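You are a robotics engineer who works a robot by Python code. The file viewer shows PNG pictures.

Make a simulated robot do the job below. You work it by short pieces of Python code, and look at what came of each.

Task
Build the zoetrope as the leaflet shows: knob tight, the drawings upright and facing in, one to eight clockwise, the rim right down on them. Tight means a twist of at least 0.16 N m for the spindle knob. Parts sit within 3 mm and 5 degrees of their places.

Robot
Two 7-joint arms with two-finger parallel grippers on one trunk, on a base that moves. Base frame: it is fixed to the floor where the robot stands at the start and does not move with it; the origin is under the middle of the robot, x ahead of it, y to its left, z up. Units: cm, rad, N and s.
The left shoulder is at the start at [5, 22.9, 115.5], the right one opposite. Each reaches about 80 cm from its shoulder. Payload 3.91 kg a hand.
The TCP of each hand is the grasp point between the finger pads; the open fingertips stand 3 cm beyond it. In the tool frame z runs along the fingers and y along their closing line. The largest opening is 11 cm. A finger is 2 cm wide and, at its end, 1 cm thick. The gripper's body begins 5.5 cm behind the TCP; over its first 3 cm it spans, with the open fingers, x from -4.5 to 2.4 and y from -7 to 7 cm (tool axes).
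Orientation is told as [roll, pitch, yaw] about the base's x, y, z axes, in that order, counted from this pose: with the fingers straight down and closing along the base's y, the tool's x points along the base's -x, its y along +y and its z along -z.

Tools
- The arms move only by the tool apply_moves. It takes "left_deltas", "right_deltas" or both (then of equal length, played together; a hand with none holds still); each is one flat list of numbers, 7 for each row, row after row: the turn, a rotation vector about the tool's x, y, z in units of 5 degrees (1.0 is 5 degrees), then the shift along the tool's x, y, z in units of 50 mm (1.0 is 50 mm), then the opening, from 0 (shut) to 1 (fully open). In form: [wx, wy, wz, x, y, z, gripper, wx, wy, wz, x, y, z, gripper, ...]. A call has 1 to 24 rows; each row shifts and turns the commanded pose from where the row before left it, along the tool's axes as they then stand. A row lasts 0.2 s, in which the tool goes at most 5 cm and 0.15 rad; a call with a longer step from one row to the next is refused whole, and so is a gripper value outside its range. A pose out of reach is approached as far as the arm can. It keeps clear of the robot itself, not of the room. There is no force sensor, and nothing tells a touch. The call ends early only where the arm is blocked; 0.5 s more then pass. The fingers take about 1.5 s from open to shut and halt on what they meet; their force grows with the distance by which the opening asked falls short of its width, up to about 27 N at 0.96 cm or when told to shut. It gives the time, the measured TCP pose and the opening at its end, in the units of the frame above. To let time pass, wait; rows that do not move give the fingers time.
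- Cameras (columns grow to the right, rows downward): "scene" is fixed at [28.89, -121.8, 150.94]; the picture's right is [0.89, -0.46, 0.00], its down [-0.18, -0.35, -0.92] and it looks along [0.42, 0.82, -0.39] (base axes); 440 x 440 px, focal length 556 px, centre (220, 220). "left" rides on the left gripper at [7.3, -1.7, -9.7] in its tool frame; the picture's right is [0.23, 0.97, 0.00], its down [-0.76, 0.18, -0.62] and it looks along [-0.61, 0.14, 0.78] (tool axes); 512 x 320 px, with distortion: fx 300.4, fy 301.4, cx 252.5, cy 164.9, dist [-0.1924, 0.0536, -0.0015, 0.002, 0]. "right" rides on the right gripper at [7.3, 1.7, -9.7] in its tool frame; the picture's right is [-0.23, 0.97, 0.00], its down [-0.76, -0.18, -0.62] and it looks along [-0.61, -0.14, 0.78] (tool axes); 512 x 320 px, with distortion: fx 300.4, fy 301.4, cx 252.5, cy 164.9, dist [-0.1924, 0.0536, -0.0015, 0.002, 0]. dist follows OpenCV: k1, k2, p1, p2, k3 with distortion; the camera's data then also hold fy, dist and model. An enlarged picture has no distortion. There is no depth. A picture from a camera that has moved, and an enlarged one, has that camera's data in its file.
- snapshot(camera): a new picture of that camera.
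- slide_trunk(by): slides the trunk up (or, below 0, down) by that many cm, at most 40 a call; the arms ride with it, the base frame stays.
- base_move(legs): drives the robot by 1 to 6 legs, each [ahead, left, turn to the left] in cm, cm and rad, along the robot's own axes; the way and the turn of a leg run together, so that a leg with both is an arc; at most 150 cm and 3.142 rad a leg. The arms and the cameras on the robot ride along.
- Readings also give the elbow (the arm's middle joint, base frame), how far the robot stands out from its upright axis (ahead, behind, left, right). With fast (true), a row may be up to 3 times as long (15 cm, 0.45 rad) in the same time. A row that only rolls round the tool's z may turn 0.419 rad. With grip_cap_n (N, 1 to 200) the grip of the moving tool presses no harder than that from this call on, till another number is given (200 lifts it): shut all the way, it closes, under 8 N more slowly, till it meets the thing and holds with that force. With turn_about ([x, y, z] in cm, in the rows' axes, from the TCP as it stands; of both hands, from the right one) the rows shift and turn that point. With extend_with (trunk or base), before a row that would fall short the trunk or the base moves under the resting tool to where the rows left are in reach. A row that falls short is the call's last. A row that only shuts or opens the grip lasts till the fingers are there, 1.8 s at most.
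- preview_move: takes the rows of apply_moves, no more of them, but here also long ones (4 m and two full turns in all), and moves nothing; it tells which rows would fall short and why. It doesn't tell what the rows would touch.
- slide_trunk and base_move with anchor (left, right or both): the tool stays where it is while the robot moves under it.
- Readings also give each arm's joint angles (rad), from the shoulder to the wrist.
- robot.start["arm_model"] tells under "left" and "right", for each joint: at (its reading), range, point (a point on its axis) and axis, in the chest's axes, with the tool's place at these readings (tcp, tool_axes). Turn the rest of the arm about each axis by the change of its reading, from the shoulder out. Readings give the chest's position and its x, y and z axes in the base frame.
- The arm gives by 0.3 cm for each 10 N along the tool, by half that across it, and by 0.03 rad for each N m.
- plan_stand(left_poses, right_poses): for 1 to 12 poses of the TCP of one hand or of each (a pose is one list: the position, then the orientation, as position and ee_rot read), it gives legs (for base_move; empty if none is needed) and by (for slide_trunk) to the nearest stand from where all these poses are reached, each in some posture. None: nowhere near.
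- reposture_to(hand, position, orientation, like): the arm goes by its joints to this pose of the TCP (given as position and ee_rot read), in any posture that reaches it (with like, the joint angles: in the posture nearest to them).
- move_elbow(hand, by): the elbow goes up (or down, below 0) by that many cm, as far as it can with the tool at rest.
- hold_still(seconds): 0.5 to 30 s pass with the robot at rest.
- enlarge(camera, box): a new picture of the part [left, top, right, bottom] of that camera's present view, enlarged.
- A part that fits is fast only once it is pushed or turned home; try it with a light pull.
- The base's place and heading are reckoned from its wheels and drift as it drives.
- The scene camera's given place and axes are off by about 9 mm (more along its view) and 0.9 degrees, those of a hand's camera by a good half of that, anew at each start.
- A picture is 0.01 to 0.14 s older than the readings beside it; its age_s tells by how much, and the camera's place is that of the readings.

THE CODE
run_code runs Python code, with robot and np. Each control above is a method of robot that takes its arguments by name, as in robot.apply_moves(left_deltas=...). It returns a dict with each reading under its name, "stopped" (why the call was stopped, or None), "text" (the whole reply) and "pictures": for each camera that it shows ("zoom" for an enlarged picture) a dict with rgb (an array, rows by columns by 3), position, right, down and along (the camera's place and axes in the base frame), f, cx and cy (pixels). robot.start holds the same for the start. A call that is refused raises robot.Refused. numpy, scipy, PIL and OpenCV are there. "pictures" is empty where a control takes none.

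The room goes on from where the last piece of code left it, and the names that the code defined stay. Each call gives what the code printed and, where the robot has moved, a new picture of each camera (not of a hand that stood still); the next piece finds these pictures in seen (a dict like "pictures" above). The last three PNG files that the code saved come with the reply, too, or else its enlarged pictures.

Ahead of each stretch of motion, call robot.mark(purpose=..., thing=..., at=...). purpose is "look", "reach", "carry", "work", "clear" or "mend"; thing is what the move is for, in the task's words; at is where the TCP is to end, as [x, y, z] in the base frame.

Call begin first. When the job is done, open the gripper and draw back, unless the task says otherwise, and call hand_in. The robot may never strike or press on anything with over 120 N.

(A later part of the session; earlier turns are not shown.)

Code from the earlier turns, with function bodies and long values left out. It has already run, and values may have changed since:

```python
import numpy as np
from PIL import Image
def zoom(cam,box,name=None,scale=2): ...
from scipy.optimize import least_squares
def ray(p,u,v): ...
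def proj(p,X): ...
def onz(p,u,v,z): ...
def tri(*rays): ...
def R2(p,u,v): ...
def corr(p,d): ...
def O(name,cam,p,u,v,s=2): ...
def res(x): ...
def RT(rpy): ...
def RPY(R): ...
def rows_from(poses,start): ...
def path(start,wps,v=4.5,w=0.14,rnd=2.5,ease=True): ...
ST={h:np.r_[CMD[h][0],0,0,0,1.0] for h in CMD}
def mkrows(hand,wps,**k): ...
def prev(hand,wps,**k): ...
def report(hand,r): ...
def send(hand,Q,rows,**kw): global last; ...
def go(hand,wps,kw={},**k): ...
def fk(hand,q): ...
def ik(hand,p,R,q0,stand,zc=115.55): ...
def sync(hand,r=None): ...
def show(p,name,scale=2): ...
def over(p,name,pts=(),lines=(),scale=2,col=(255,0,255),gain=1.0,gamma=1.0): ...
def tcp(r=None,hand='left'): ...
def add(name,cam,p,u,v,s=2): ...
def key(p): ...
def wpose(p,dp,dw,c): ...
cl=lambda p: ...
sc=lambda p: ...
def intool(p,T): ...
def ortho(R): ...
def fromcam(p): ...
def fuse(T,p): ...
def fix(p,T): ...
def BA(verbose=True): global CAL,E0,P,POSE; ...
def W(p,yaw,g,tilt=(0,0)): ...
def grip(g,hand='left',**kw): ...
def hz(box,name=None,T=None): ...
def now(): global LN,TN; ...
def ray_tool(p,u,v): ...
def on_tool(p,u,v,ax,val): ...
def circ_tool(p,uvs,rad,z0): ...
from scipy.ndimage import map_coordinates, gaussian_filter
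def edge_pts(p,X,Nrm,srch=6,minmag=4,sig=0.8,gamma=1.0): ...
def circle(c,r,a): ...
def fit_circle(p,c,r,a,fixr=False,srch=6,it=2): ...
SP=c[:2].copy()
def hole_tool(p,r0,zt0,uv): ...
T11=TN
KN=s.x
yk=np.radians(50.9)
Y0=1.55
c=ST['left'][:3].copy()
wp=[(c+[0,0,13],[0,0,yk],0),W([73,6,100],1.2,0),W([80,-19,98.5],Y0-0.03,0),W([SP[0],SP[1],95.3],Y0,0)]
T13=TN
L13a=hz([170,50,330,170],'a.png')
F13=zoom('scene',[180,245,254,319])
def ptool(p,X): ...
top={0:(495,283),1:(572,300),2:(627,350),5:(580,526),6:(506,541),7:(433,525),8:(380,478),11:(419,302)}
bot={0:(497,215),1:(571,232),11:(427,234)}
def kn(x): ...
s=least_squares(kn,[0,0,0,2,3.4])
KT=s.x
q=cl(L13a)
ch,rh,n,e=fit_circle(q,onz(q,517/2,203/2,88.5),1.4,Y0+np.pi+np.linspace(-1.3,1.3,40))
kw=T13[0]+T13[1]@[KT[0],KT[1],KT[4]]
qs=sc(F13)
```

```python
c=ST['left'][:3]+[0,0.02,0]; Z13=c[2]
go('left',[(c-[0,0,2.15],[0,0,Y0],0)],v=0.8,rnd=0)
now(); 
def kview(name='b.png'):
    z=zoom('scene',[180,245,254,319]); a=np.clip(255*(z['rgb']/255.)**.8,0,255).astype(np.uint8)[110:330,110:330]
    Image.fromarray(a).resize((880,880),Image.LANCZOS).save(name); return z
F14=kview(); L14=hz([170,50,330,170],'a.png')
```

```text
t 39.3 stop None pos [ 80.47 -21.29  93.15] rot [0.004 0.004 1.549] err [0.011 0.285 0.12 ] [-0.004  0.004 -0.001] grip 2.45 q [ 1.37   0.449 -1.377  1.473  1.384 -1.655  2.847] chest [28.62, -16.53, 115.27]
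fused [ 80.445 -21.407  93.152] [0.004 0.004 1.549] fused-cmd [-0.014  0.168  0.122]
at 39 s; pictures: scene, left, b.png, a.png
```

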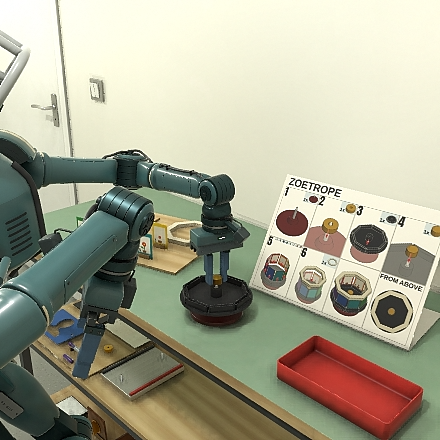

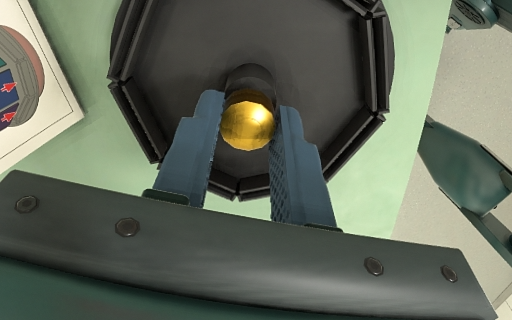

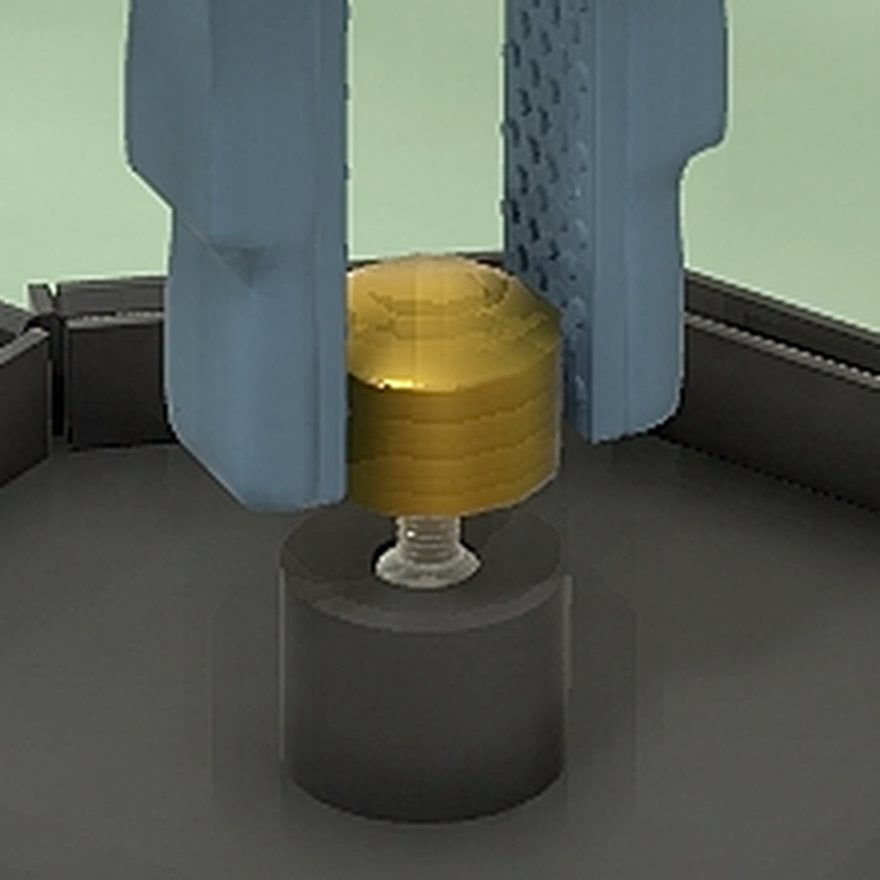

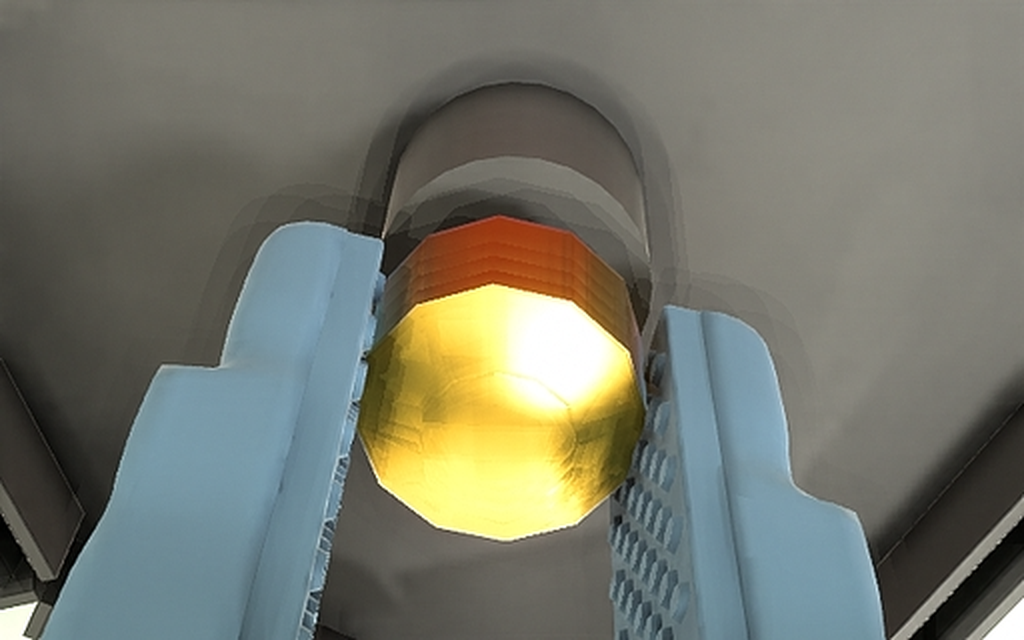

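```python
def knob_z(z):
    """height of the knob's lower front edge in a kview picture"""
    a=z['rgb'].astype(float); col=a[:,214:232].mean(1); yel=(col[:,0]-col[:,2])/(col.sum(1)+30)
    rows=np.where(yel>0.13)[0]; rows=rows[(rows>150)&(rows<290)]; i=rows.max(); v=i+0.5+(yel[i]-0.13)/(yel[i]-yel[i+1])
    o,d=ray(sc(z),222,v); return o[2]+d[2]*(np.linalg.norm(SP-o[:2])-1.27)/np.linalg.norm(d[:2])
print(knob_z(F13),knob_z(F14))
robot.mark(purpose='work',thing='spindle knob',at=[SP[0],SP[1],92])
c=ST['left'][:3].copy()
go('left',[(c-[0,0,0.3],[0,0,Y0],0)],v=0.8,rnd=0)
now(); F15=kview(); print(knob_z(F15)); L15=hz([170,50,330,170],'a.png')
```

```text
91.82222519720304 89.79996462150072
t 39.8 stop None pos [ 80.44 -21.48  92.83] rot [0.004 0.004 1.549] err [-0.019  0.095  0.1  ] [-0.004  0.004 -0.001] grip 2.45 q [ 1.365  0.449 -1.381  1.473  1.381 -1.649  2.845] chest [28.63, -16.52, 115.27]
fused [ 80.412 -21.501  92.837] [0.004 0.003 1.55 ] fused-cmd [-0.047  0.074  0.107]
89.5195864386528
at 40 s; pictures: scene, left, b.png, a.png
```

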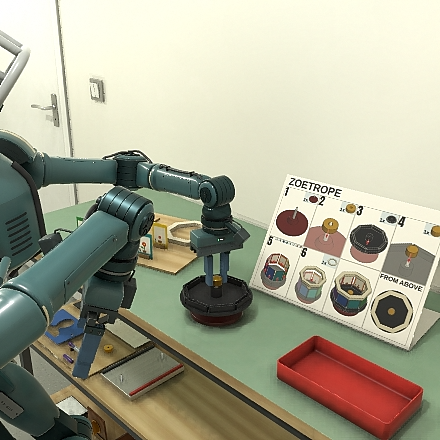

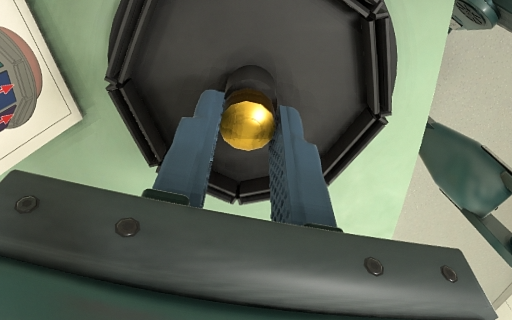

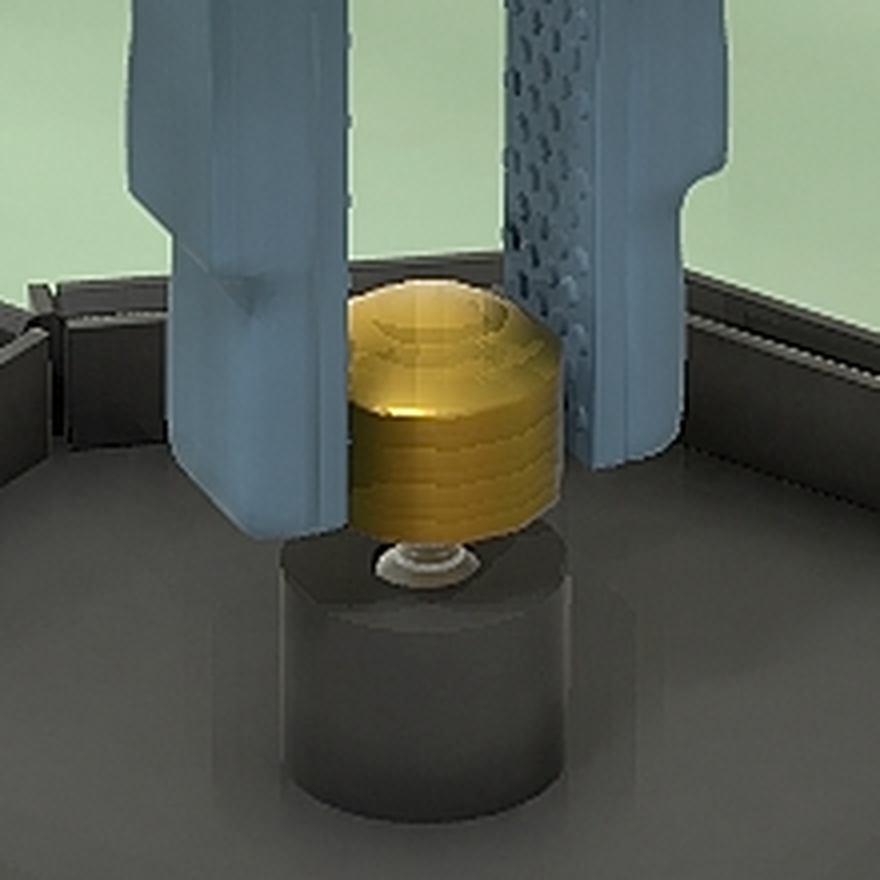

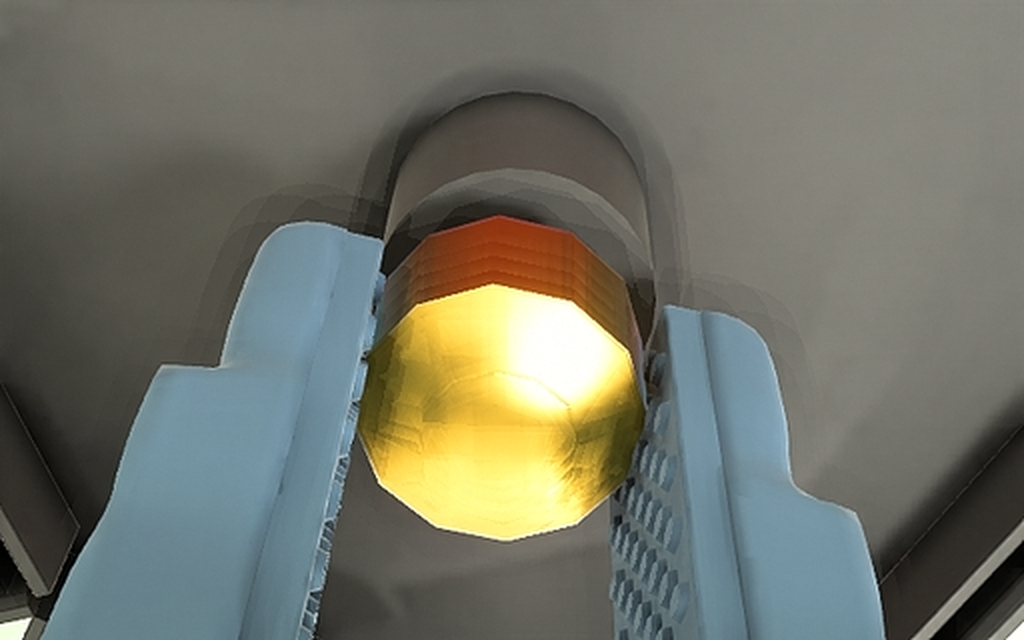

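```python
c=ST['left'][:3].copy()
go('left',[(c-[0,0.03,0.5],[0,0,Y0],0)],v=0.4,rnd=0)
now(); F16=kview(); print(knob_z(F16)); L16=hz([170,50,330,170],'a.png')
```

```text
t 40.5 stop None pos [ 80.55 -21.41  92.48] rot [0.004 0.002 1.549] err [0.091 0.195 0.25 ] [-0.002  0.004 -0.001] grip 2.45 q [ 1.36   0.445 -1.382  1.47   1.374 -1.644  2.845] chest [28.58, -16.51, 115.28]
fused [ 80.417 -21.564  92.533] [0.004 0.002 1.549] fused-cmd [-0.042  0.041  0.303]
89.03318328813334
at 41 s; pictures: scene, left, b.png, a.png
```

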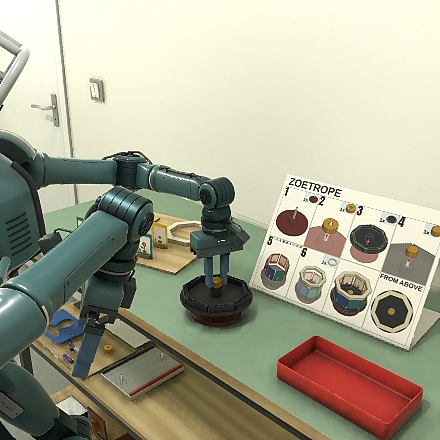

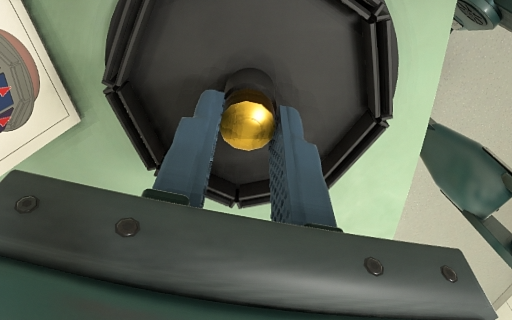

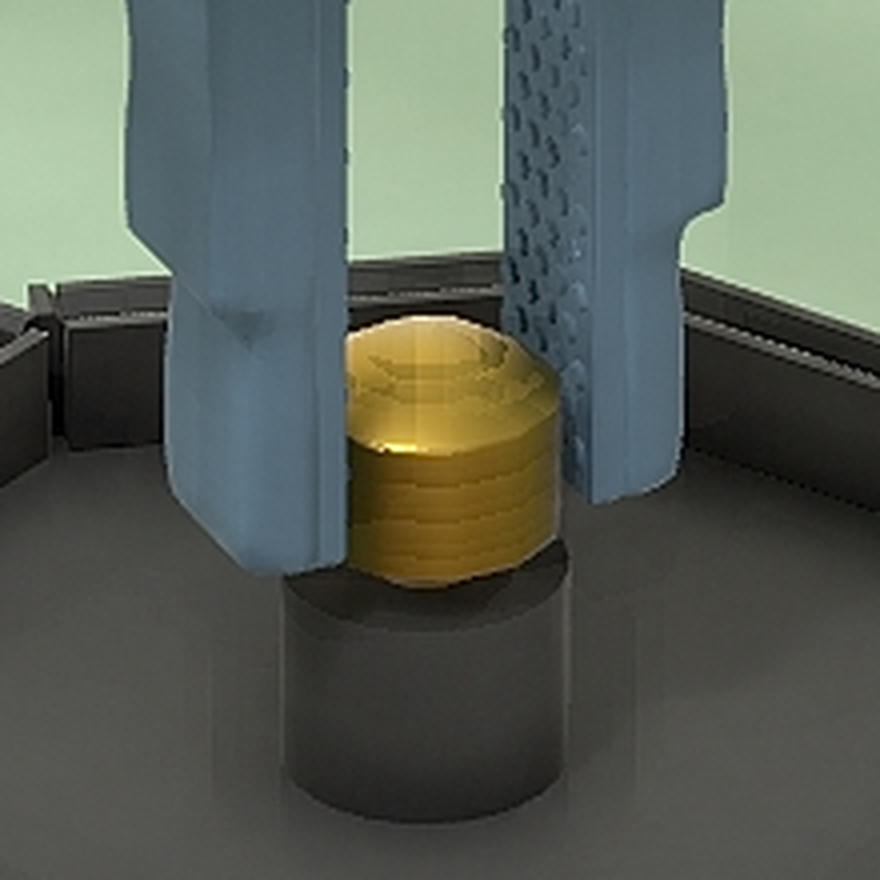

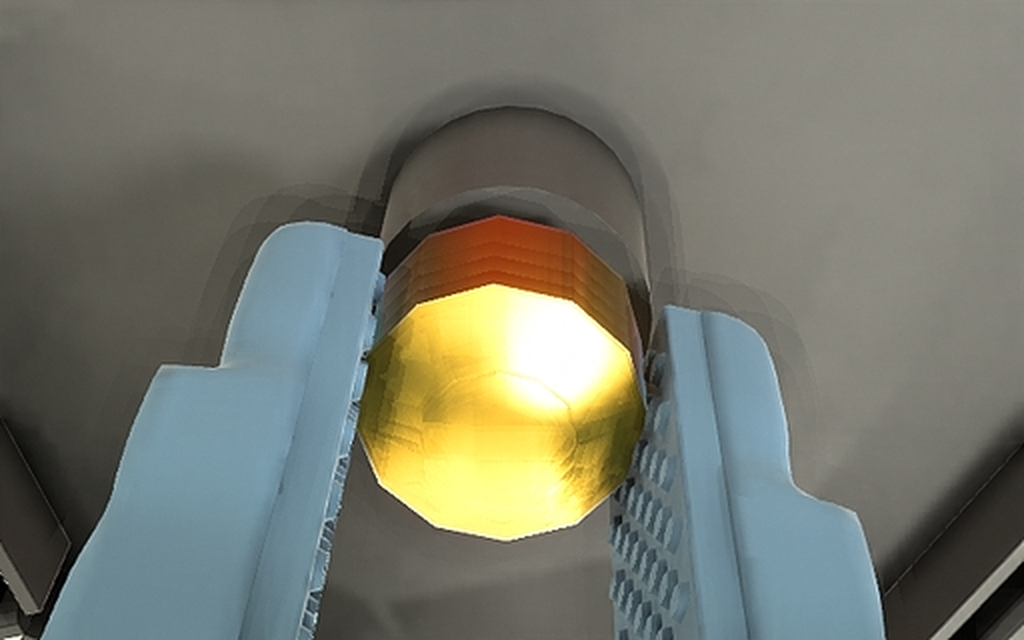

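```python
def roll(yaw,step=0.36,g=None,**kw):
    s=ST['left'].copy(); d=yaw-s[5]; n=max(1,int(np.ceil(abs(d)/step)))
    sp=np.ones(n+1 if n>3 else n)
    if n>3: sp[0]=sp[-1]=.5
    ys=s[5]+d*np.cumsum(sp)/sp.sum(); g=s[6] if g is None else g
    Q=[np.r_[s[:5],y,g] for y in ys]; dy=np.diff(np.r_[s[5],ys])
    return send('left',Q,[[0,0,-x/np.radians(5),0,0,0,g] for x in dy],**kw)
roll(Y0-np.pi,step=0.32,grip_cap_n=14)
now(); F17=kview(); L17=hz([170,50,330,170],'a.png')
```

```text
t 43.1 stop None pos [ 80.32 -21.68  92.39] rot [ 0.002 -0.003 -1.593] err [-0.139 -0.075  0.16 ] [-0.003 -0.002 -0.001] grip 2.49 q [ 1.45   0.454 -1.51   1.475  1.461 -1.564 -0.278] chest [28.64, -16.5, 115.13]
fused [ 80.414 -21.714  92.415] [ 0.001 -0.003 -1.592] fused-cmd [-0.045 -0.11   0.185]
at 43 s; pictures: scene, left, b.png, a.png
```

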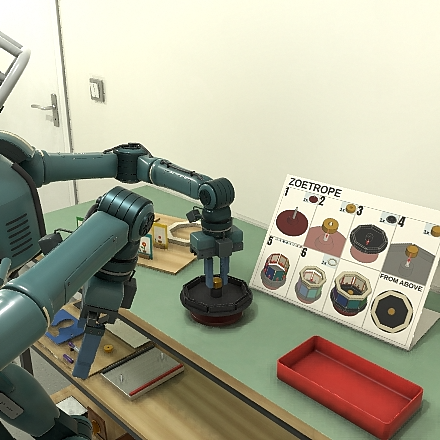

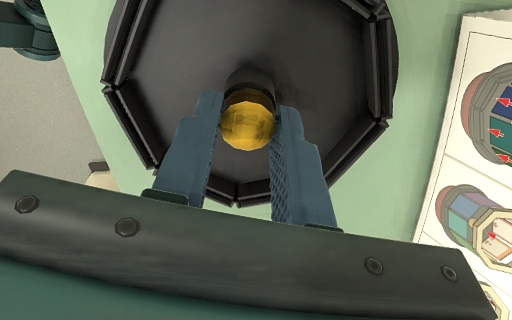

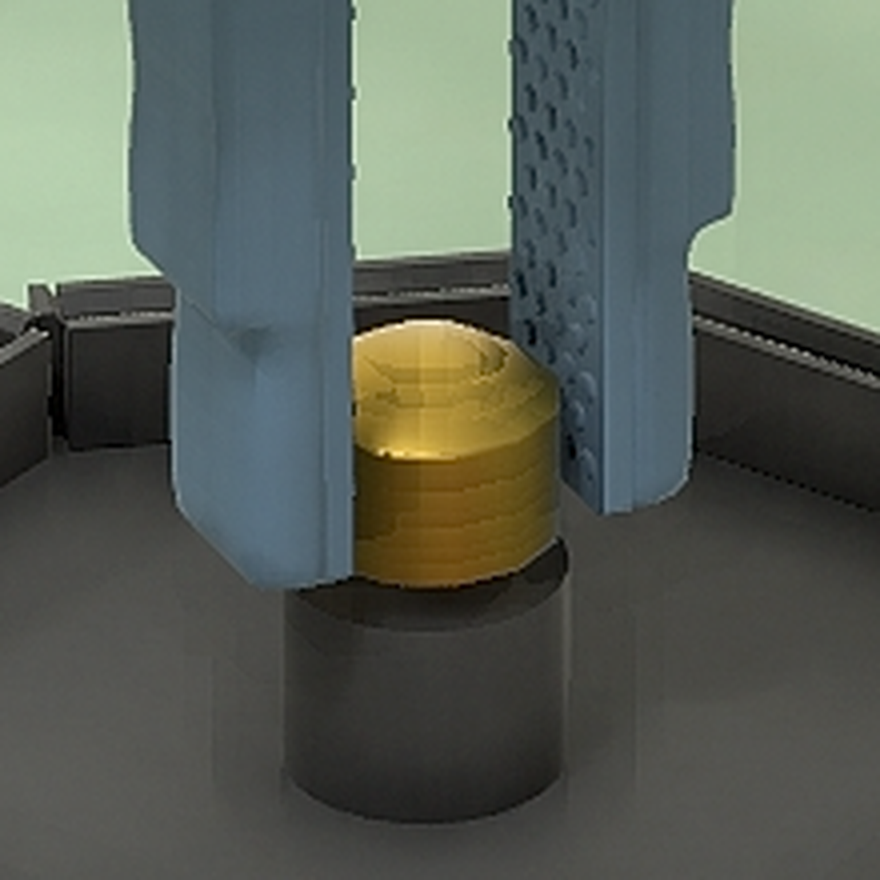

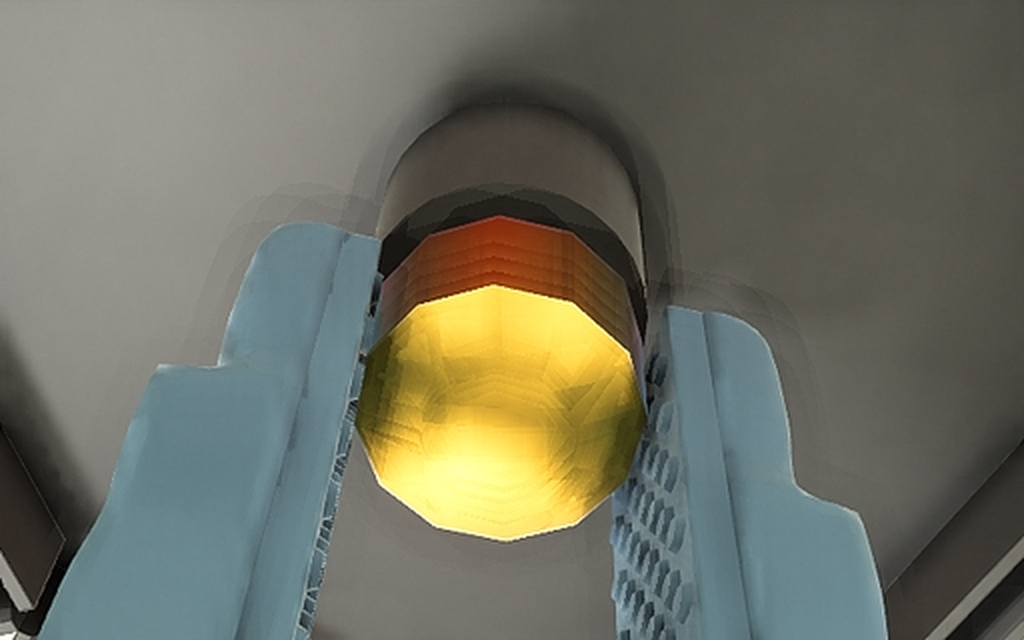

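```python
def dome_z(z):
    a=z['rgb'].astype(float); vs=[]
    for u in range(210,222):
        col=a[:,u]; y=col[:,0]-col[:,2]+0.5*col[:,0]; i=np.argmax(np.diff(y[150:215]))+150
        g=np.diff(y)[i-1:i+2].clip(0); vs.append(i+1+(g[2]-g[0])/g.sum())
    v=np.mean(vs); o,d=ray(sc(z),216,v); return o[2]+d[2]*np.linalg.norm(SP-o[:2])/np.linalg.norm(d[:2])
print([round(dome_z(z),3) for z in (F14,F15,F16,F17)])
YE=Y0-np.radians(330)
def stroke(yaw,dz,step=0.4,**kw):
    s=ST['left'].copy(); Q=[];rows=[]
    first=min(0.14,s[5]-yaw); rem=s[5]-yaw-first; n=int(np.ceil(rem/step+.5)) if rem>1e-6 else 0
    sp=np.ones(n)
    if n>1: sp[-1]=.5
    dy=np.r_[first,rem*sp/sp.sum()] if n else np.array([first])
    for i,x in enumerate(dy):
        s=s.copy(); s[5]-=x; s[2]-=dz*(i==0); s[6]=0; Q.append(s); rows.append([0,0,x/np.radians(5),0,0,dz*(i==0)/5,0])
    return send('left',Q,rows,**kw)
stroke(YE,0.03)
def regrip(yaw):
    grip(0.34); roll(yaw,step=0.41); 
    z=kview(); grip(0); return z
F18=regrip(Y0); print('dome',dome_z(F18))
stroke(YE,0.06)
now(); F19=kview('c.png'); L19=hz([170,50,330,170],'a.png')
```

```text
[np.float64(91.916), np.float64(91.701), np.float64(91.316), np.float64(91.269)]
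t 45.1 stop None pos [ 80.3  -21.45  92.37] rot [0.002 0.    2.075] err [-0.159  0.155  0.17 ] [-0.001  0.002  0.001] grip 2.49 q [ 1.492  0.456 -1.567  1.473  1.506 -1.534 -2.896] chest [28.63, -16.41, 114.84]
t 45.6 stop None pos [ 80.36 -21.59  92.3 ] rot [0.002 0.    2.079] err [-0.099  0.015  0.1  ] [-0.001  0.002  0.005] grip 3.8 q [ 1.491  0.457 -1.567  1.475  1.504 -1.532 -2.892] chest [28.66, -16.43, 114.83]
t 49.2 stop None pos [ 80.41 -21.62  92.35] rot [ 0.002 -0.003  1.557] err [-0.049 -0.015  0.15 ] [0.003 0.002 0.007] grip 3.8 q [ 1.382  0.447 -1.408  1.47   1.396 -1.635  2.857] chest [28.67, -16.42, 114.87]
t 50.3 stop None pos [ 80.4  -21.62  92.34] rot [ 0.003 -0.002  1.55 ] err [-0.059 -0.015  0.14 ] [0.002 0.003 0.   ] grip 2.5 q [ 1.382  0.447 -1.408  1.47   1.396 -1.635  2.85 ] chest [28.67, -16.43, 114.88]
dome 91.22716075584108
t 54.2 stop None pos [ 80.38 -21.63  92.25] rot [ 0.003 -0.001  2.069] err [-0.079 -0.025  0.11 ] [-0.001  0.003 -0.005] grip 2.5 q [ 1.504  0.457 -1.588  1.473  1.518 -1.517 -2.902] chest [28.63, -16.44, 114.83]
fused [ 80.346 -21.642  92.292] [0.003 0.    2.068] fused-cmd [-0.113 -0.037  0.152]
at 54 s; pictures: scene, left, b.png, c.png, a.png
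```

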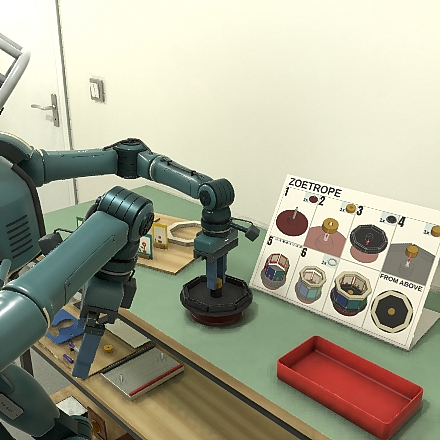

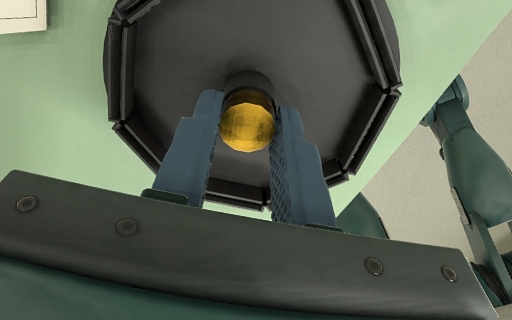

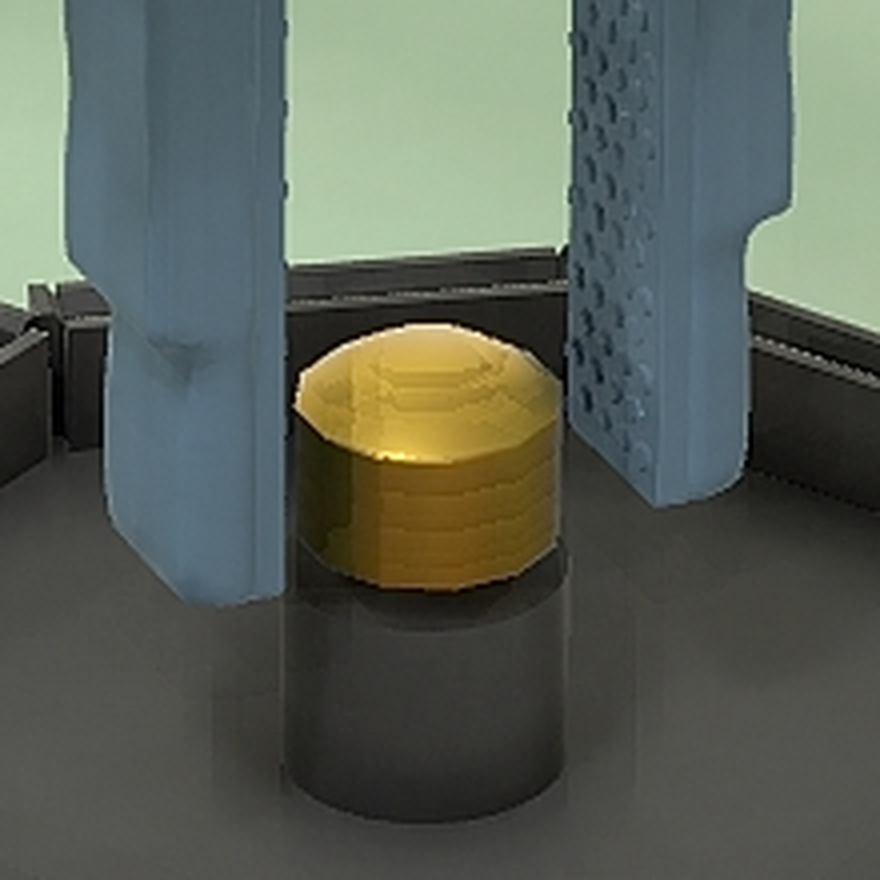

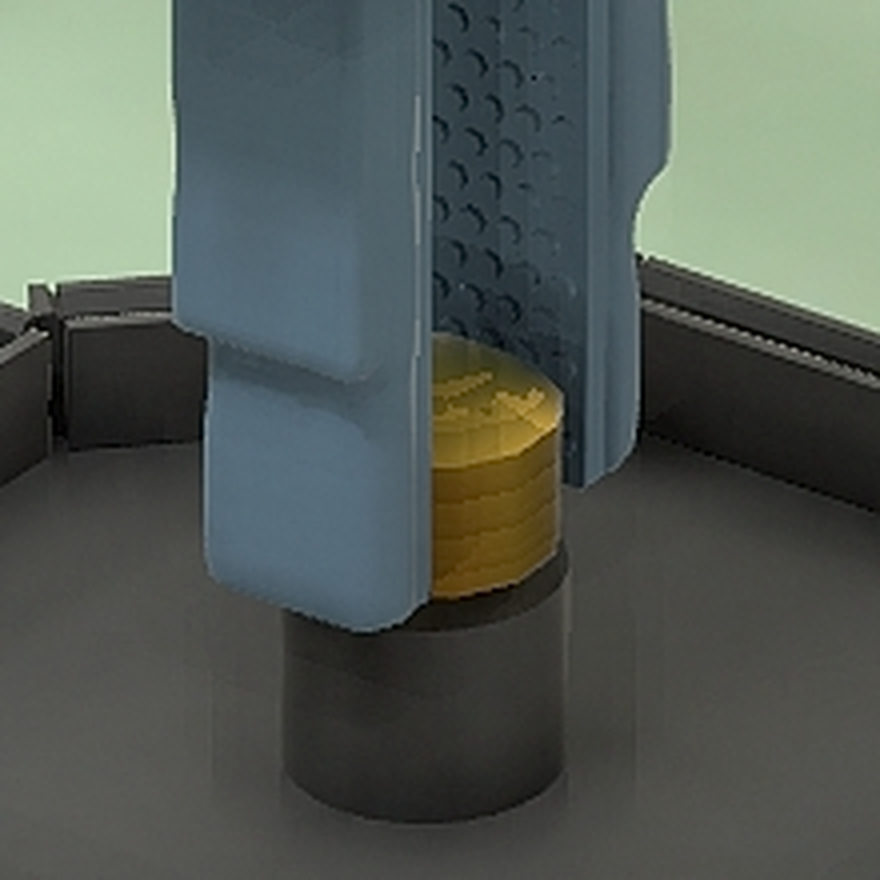

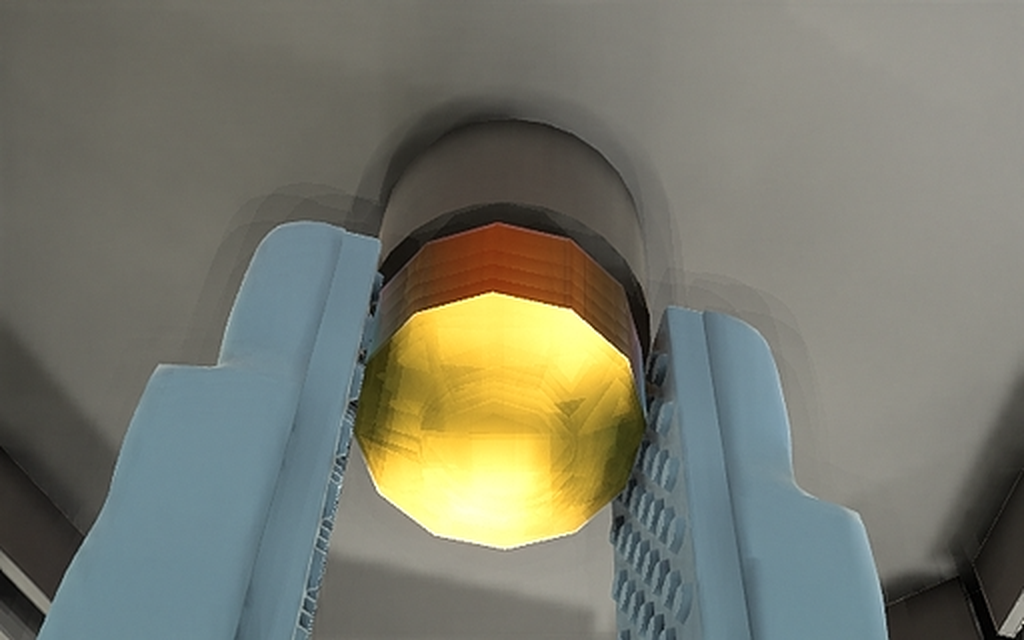

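```python
F20=regrip(Y0); print('dome',dome_z(F20))
stroke(YE,0.09)
now(); F21=kview('c.png'); L21=hz([170,50,330,170],'a.png')
```

```text
t 54.7 stop None pos [ 80.58 -21.52  92.27] rot [0.004 0.002 2.076] err [0.121 0.085 0.13 ] [-0.004  0.003  0.002] grip 3.77 q [ 1.504  0.457 -1.588  1.468  1.518 -1.517 -2.899] chest [28.66, -16.43, 114.83]
t 58.4 stop None pos [ 80.45 -21.52  92.25] rot [-0.002  0.002  1.551] err [-0.009  0.085  0.11 ] [-0.002 -0.002  0.001] grip 3.77 q [ 1.367  0.449 -1.395  1.48   1.379 -1.637  2.855] chest [28.59, -16.31, 115.05]
t 59.5 stop None pos [ 80.39 -21.49  92.22] rot [-0.002  0.002  1.55 ] err [-0.069  0.115  0.08 ] [-0.002 -0.002  0.   ] grip 2.54 q [ 1.368  0.447 -1.393  1.478  1.377 -1.637  2.854] chest [28.62, -16.33, 115.04]
dome 91.1382741005286
t 63.1 stop None pos [ 80.5  -21.6   92.11] rot [ 0.001 -0.005  2.072] err [0.041 0.005 0.06 ] [ 0.004  0.003 -0.002] grip 2.54 q [ 1.471  0.452 -1.562  1.468  1.485 -1.527 -2.899] chest [28.65, -16.42, 115.42]
fused [ 80.404 -21.698  92.171] [-0.    -0.003  2.072] fused-cmd [-0.055 -0.094  0.121]
at 63 s; pictures: scene, b.png, c.png, a.png
```

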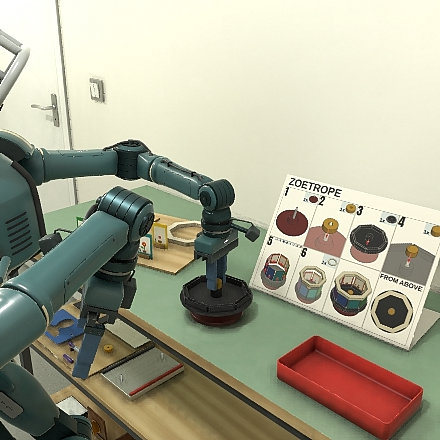

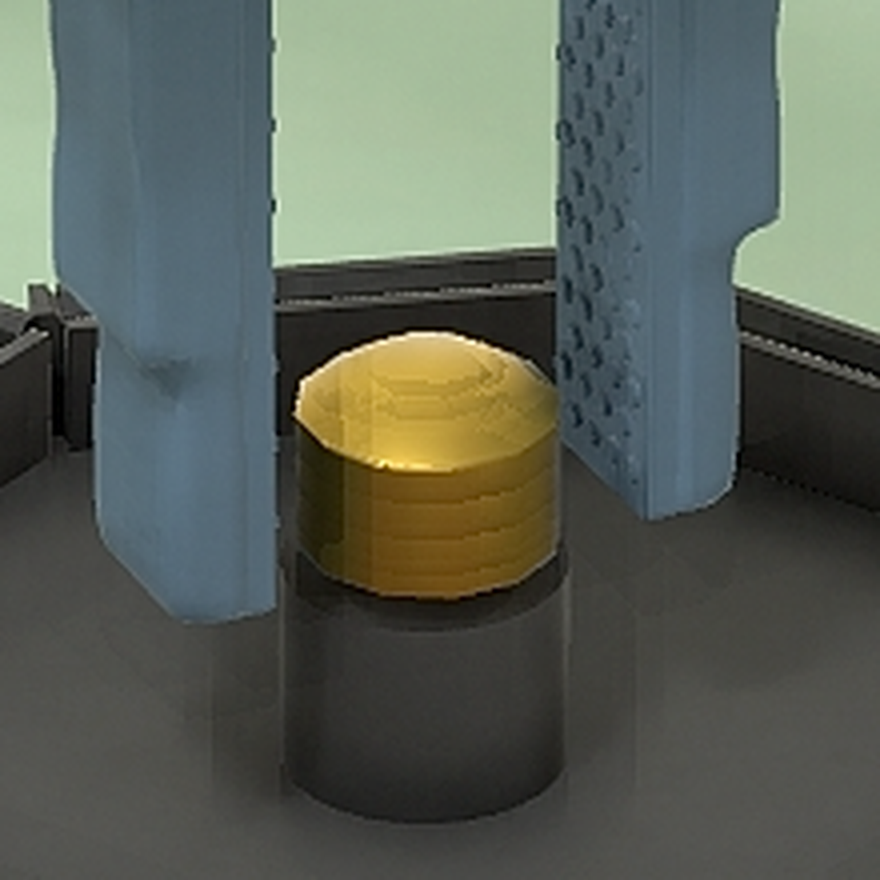

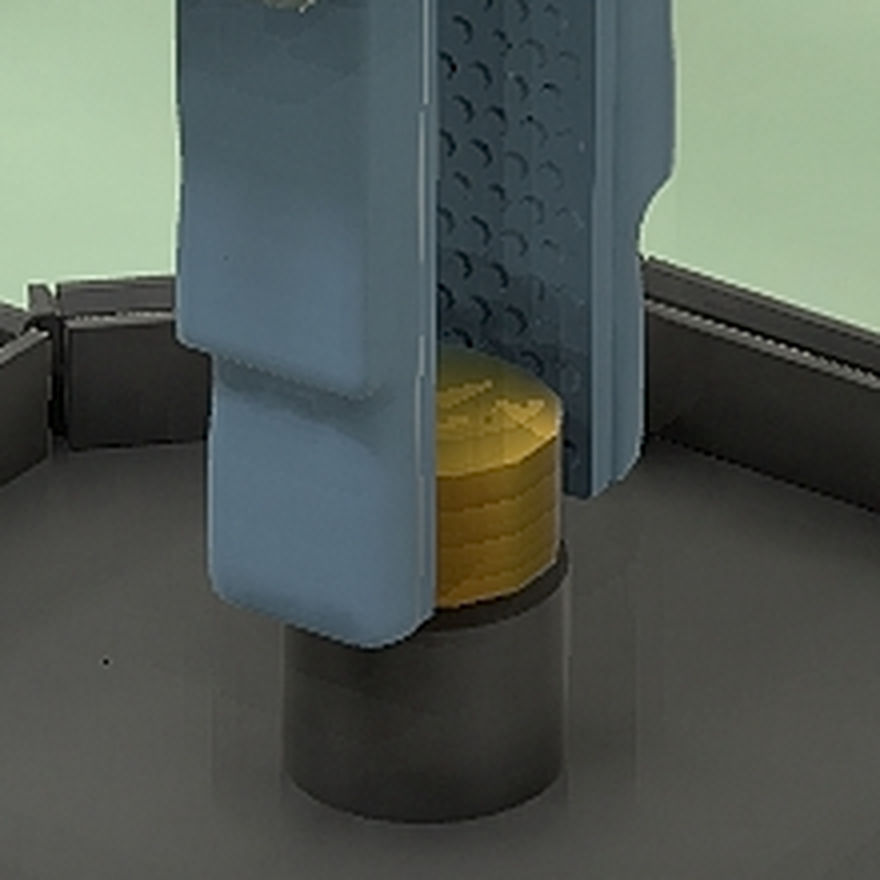

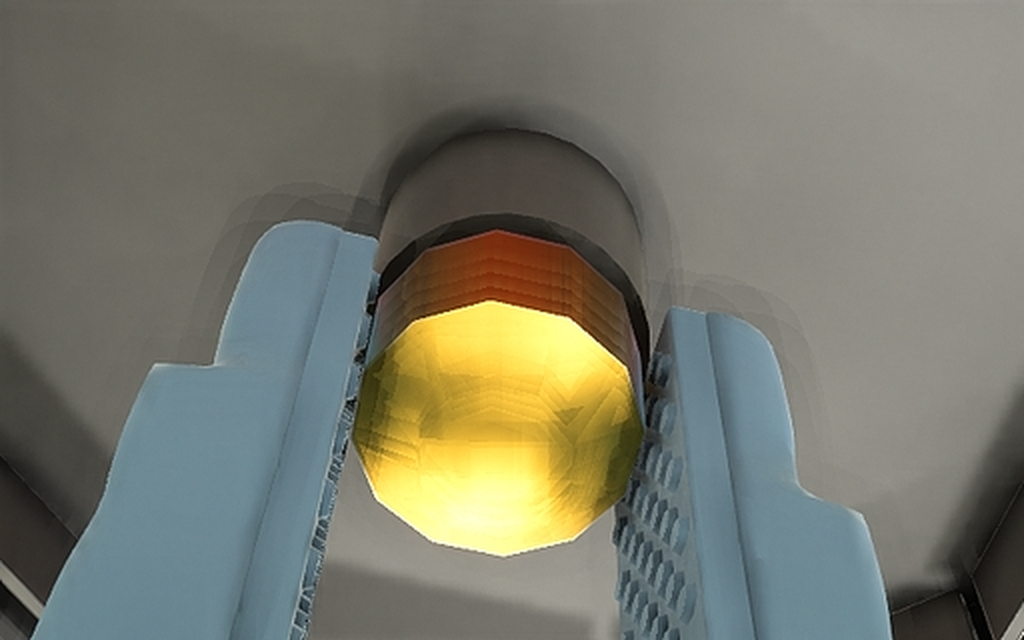

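```python
def knob_tool(p,x0=(0,0,-0.262,2.0)):
    x=np.array(x0,float); q=cl(p); T=p['T']
    def verts(x): a=x[2]+np.arange(13)*np.pi/6; return np.stack([x[0]+1.3*np.cos(a),x[1]+1.3*np.sin(a),0*a+x[3]],1)
    idx=[0,1,4,5,6,7,8,11,10,2]
    for it in range(3):
        V=verts(x); tt=np.linspace(.2,.8,6)[:,None]
        X=np.concatenate([V[i]+tt*(V[i+1]-V[i]) for i in idx]); X2=np.concatenate([V[i]+(tt+.02)*(V[i+1]-V[i]) for i in idx])
        uv,ok,n=edge_pts(q,T[0]+X@T[1].T,T[0]+X2@T[1].T,srch=8 if it==0 else 3)
        def f(x):
            V=verts(x); X=np.concatenate([V[i]+tt*(V[i+1]-V[i]) for i in idx]); return (((ptool(p,X)-uv)*n).sum(1))[ok]
        s=least_squares(f,x,loss='cauchy',f_scale=.4); x=s.x
    return np.r_[x[:2],np.degrees(x[2]),x[3]],np.median(np.abs(s.fun))
for p in (L16,L17,L19,L21): print(knob_tool(p))
def drumdiff(a,b): return np.abs(gaussian_filter(a['rgb'][330:420].astype(float).mean(2),1)-gaussian_filter(b['rgb'][330:420].astype(float).mean(2),1)).mean()
print(drumdiff(F21,F19),drumdiff(F21,F14))
F22=regrip(Y0); print('dome',dome_z(F22))
stroke(Y0-np.pi,0.08)
now(); F23=kview('c.png'); L23=hz([170,50,330,170],'a.png'); print(dome_z(F23),knob_tool(L23),drumdiff(F23,F22))
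```

```text
(array([  0.043,  -0.003, -15.099,   1.961]), np.float64(0.04901119144925832))
(array([  0.025,   0.   , -15.13 ,   1.982]), np.float64(0.06068094906151303))
(array([  0.008,  -0.002, -14.939,   1.877]), np.float64(0.07081300228875048))
(array([ -0.058,  -0.002, -15.014,   1.857]), np.float64(0.061970210593848024))
0.4376816813540515 1.2431142017496055
t 63.6 stop None pos [ 80.51 -21.34  92.14] rot [ 0.001 -0.005  2.072] err [0.051 0.265 0.09 ] [ 0.004  0.003 -0.002] grip 3.72 q [ 1.471  0.456 -1.562  1.468  1.485 -1.527 -2.901] chest [28.66, -16.39, 115.42]
t 67.3 stop None pos [ 80.45 -21.4   92.04] rot [ 0.001 -0.003  1.554] err [-0.009  0.205 -0.01 ] [0.003 0.001 0.004] grip 3.72 q [ 1.372  0.445 -1.407  1.468  1.384 -1.63   2.852] chest [28.64, -16.48, 115.18]
t 68.3 stop None pos [ 80.46 -21.58  92.1 ] rot [ 0.001 -0.004  1.554] err [0.001 0.025 0.05 ] [0.004 0.001 0.004] grip 2.49 q [ 1.372  0.445 -1.407  1.47   1.384 -1.63   2.854] chest [28.65, -16.47, 115.18]
dome 91.04803244376816
t 70.8 stop None pos [ 80.56 -21.5   91.99] rot [ 0.003 -0.005 -1.6  ] err [0.101 0.105 0.02 ] [-0.005 -0.003 -0.008] grip 2.49 q [ 1.457  0.456 -1.531  1.475  1.47  -1.545 -0.284] chest [28.69, -16.59, 114.96]
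fused [ 80.449 -21.639  92.035] [ 0.002 -0.006 -1.599] fused-cmd [-0.011 -0.034  0.065]
90.99731217836498 (array([  0.01 ,   0.001, -14.647,   1.863]), np.float64(0.059849067995941425)) 0.848952147886573
at 71 s; pictures: scene, left, b.png, c.png, a.png
```

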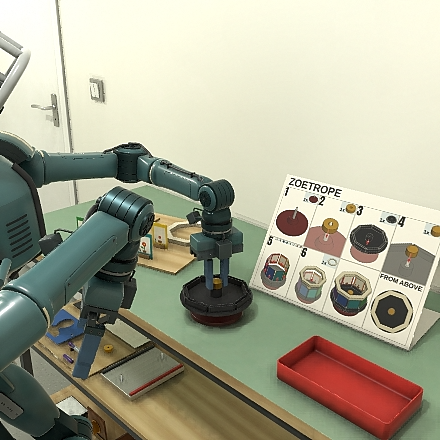

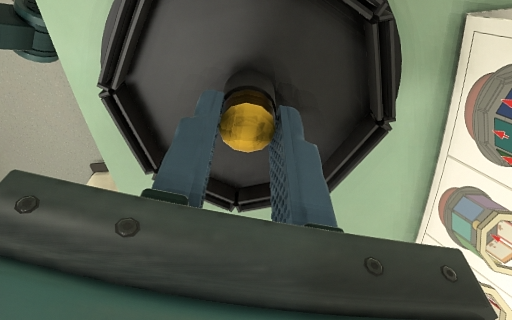

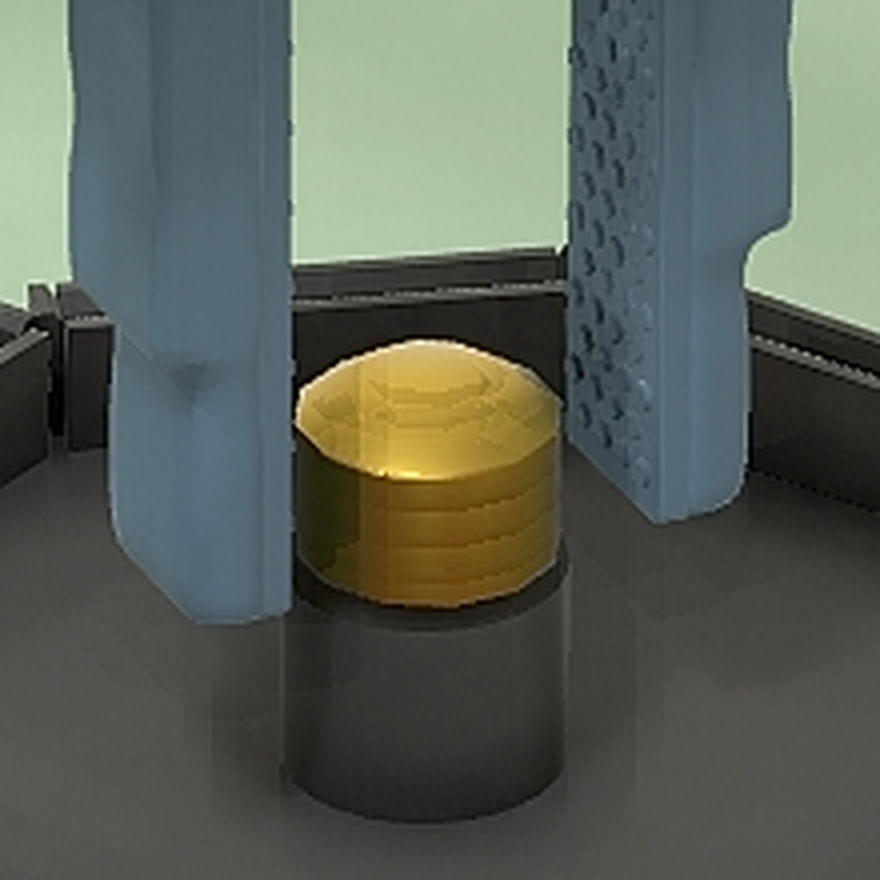

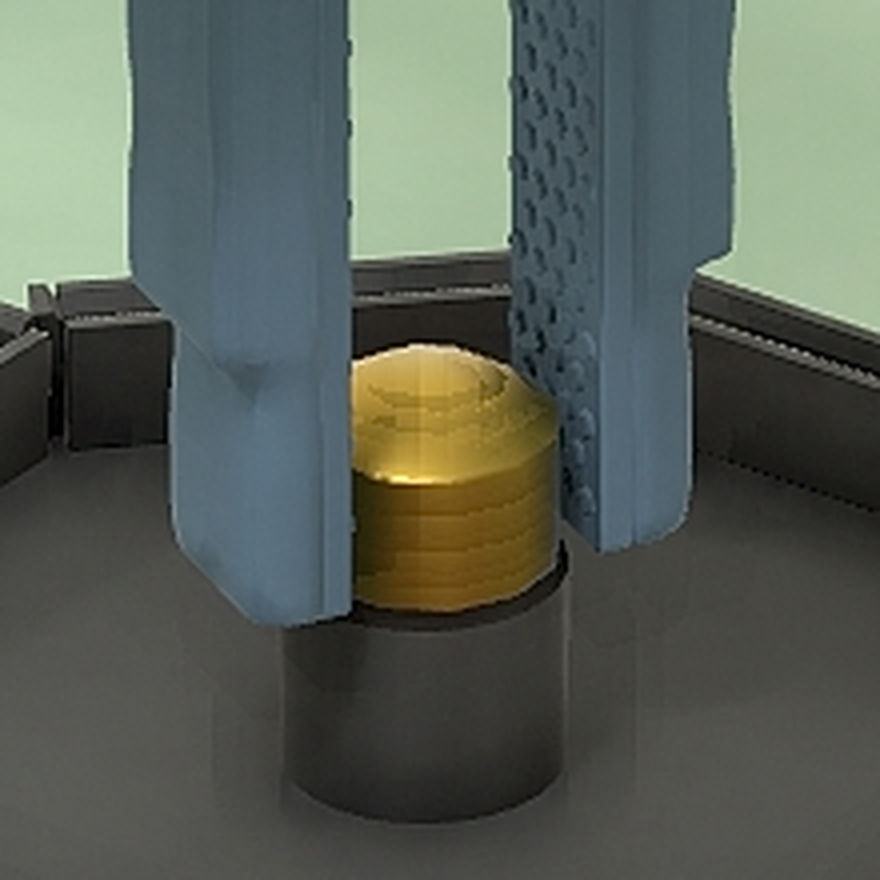

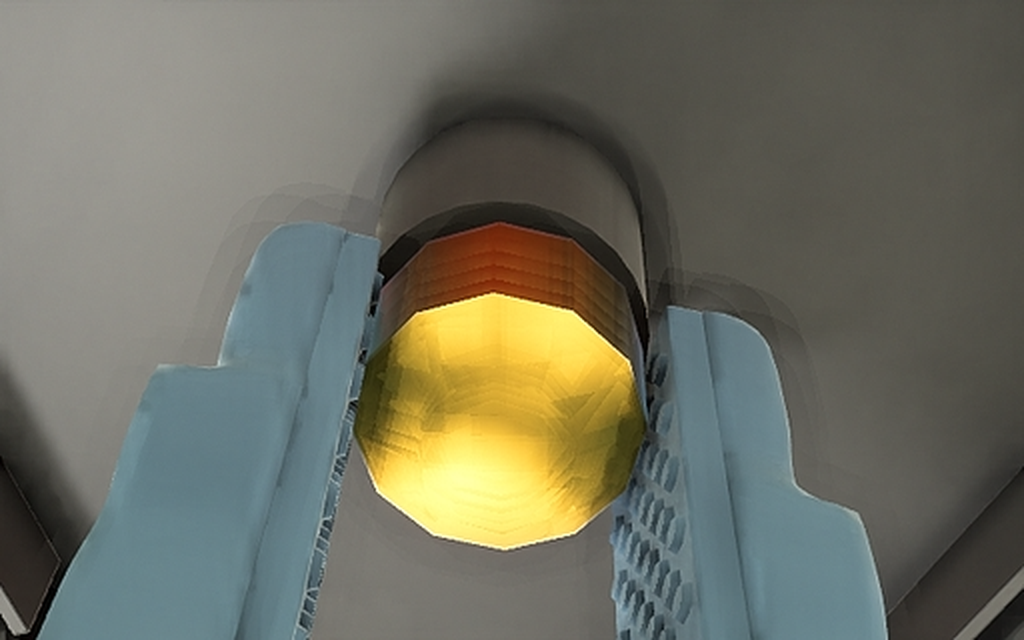

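```python
stroke(YE,0.04)
now(); F24=kview('c.png'); L24=hz([170,50,330,170],'a.png'); print(knob_tool(L24),drumdiff(F24,F22))
```

```text
t 72.8 stop None pos [ 80.52 -21.45  91.97] rot [ 0.005 -0.004  2.074] err [0.061 0.155 0.04 ] [0.001 0.006 0.   ] grip 2.49 q [ 1.485  0.454 -1.578  1.47   1.503 -1.52  -2.894] chest [28.7, -16.43, 115.2]
fused [ 80.436 -21.506  91.986] [ 0.003 -0.003  2.075] fused-cmd [-0.023  0.099  0.056]
(array([  0.014,  -0.002, -14.611,   1.854]), np.float64(0.07746335732527339)) 1.166406641758567
at 73 s; pictures: scene, left, c.png, a.png
```

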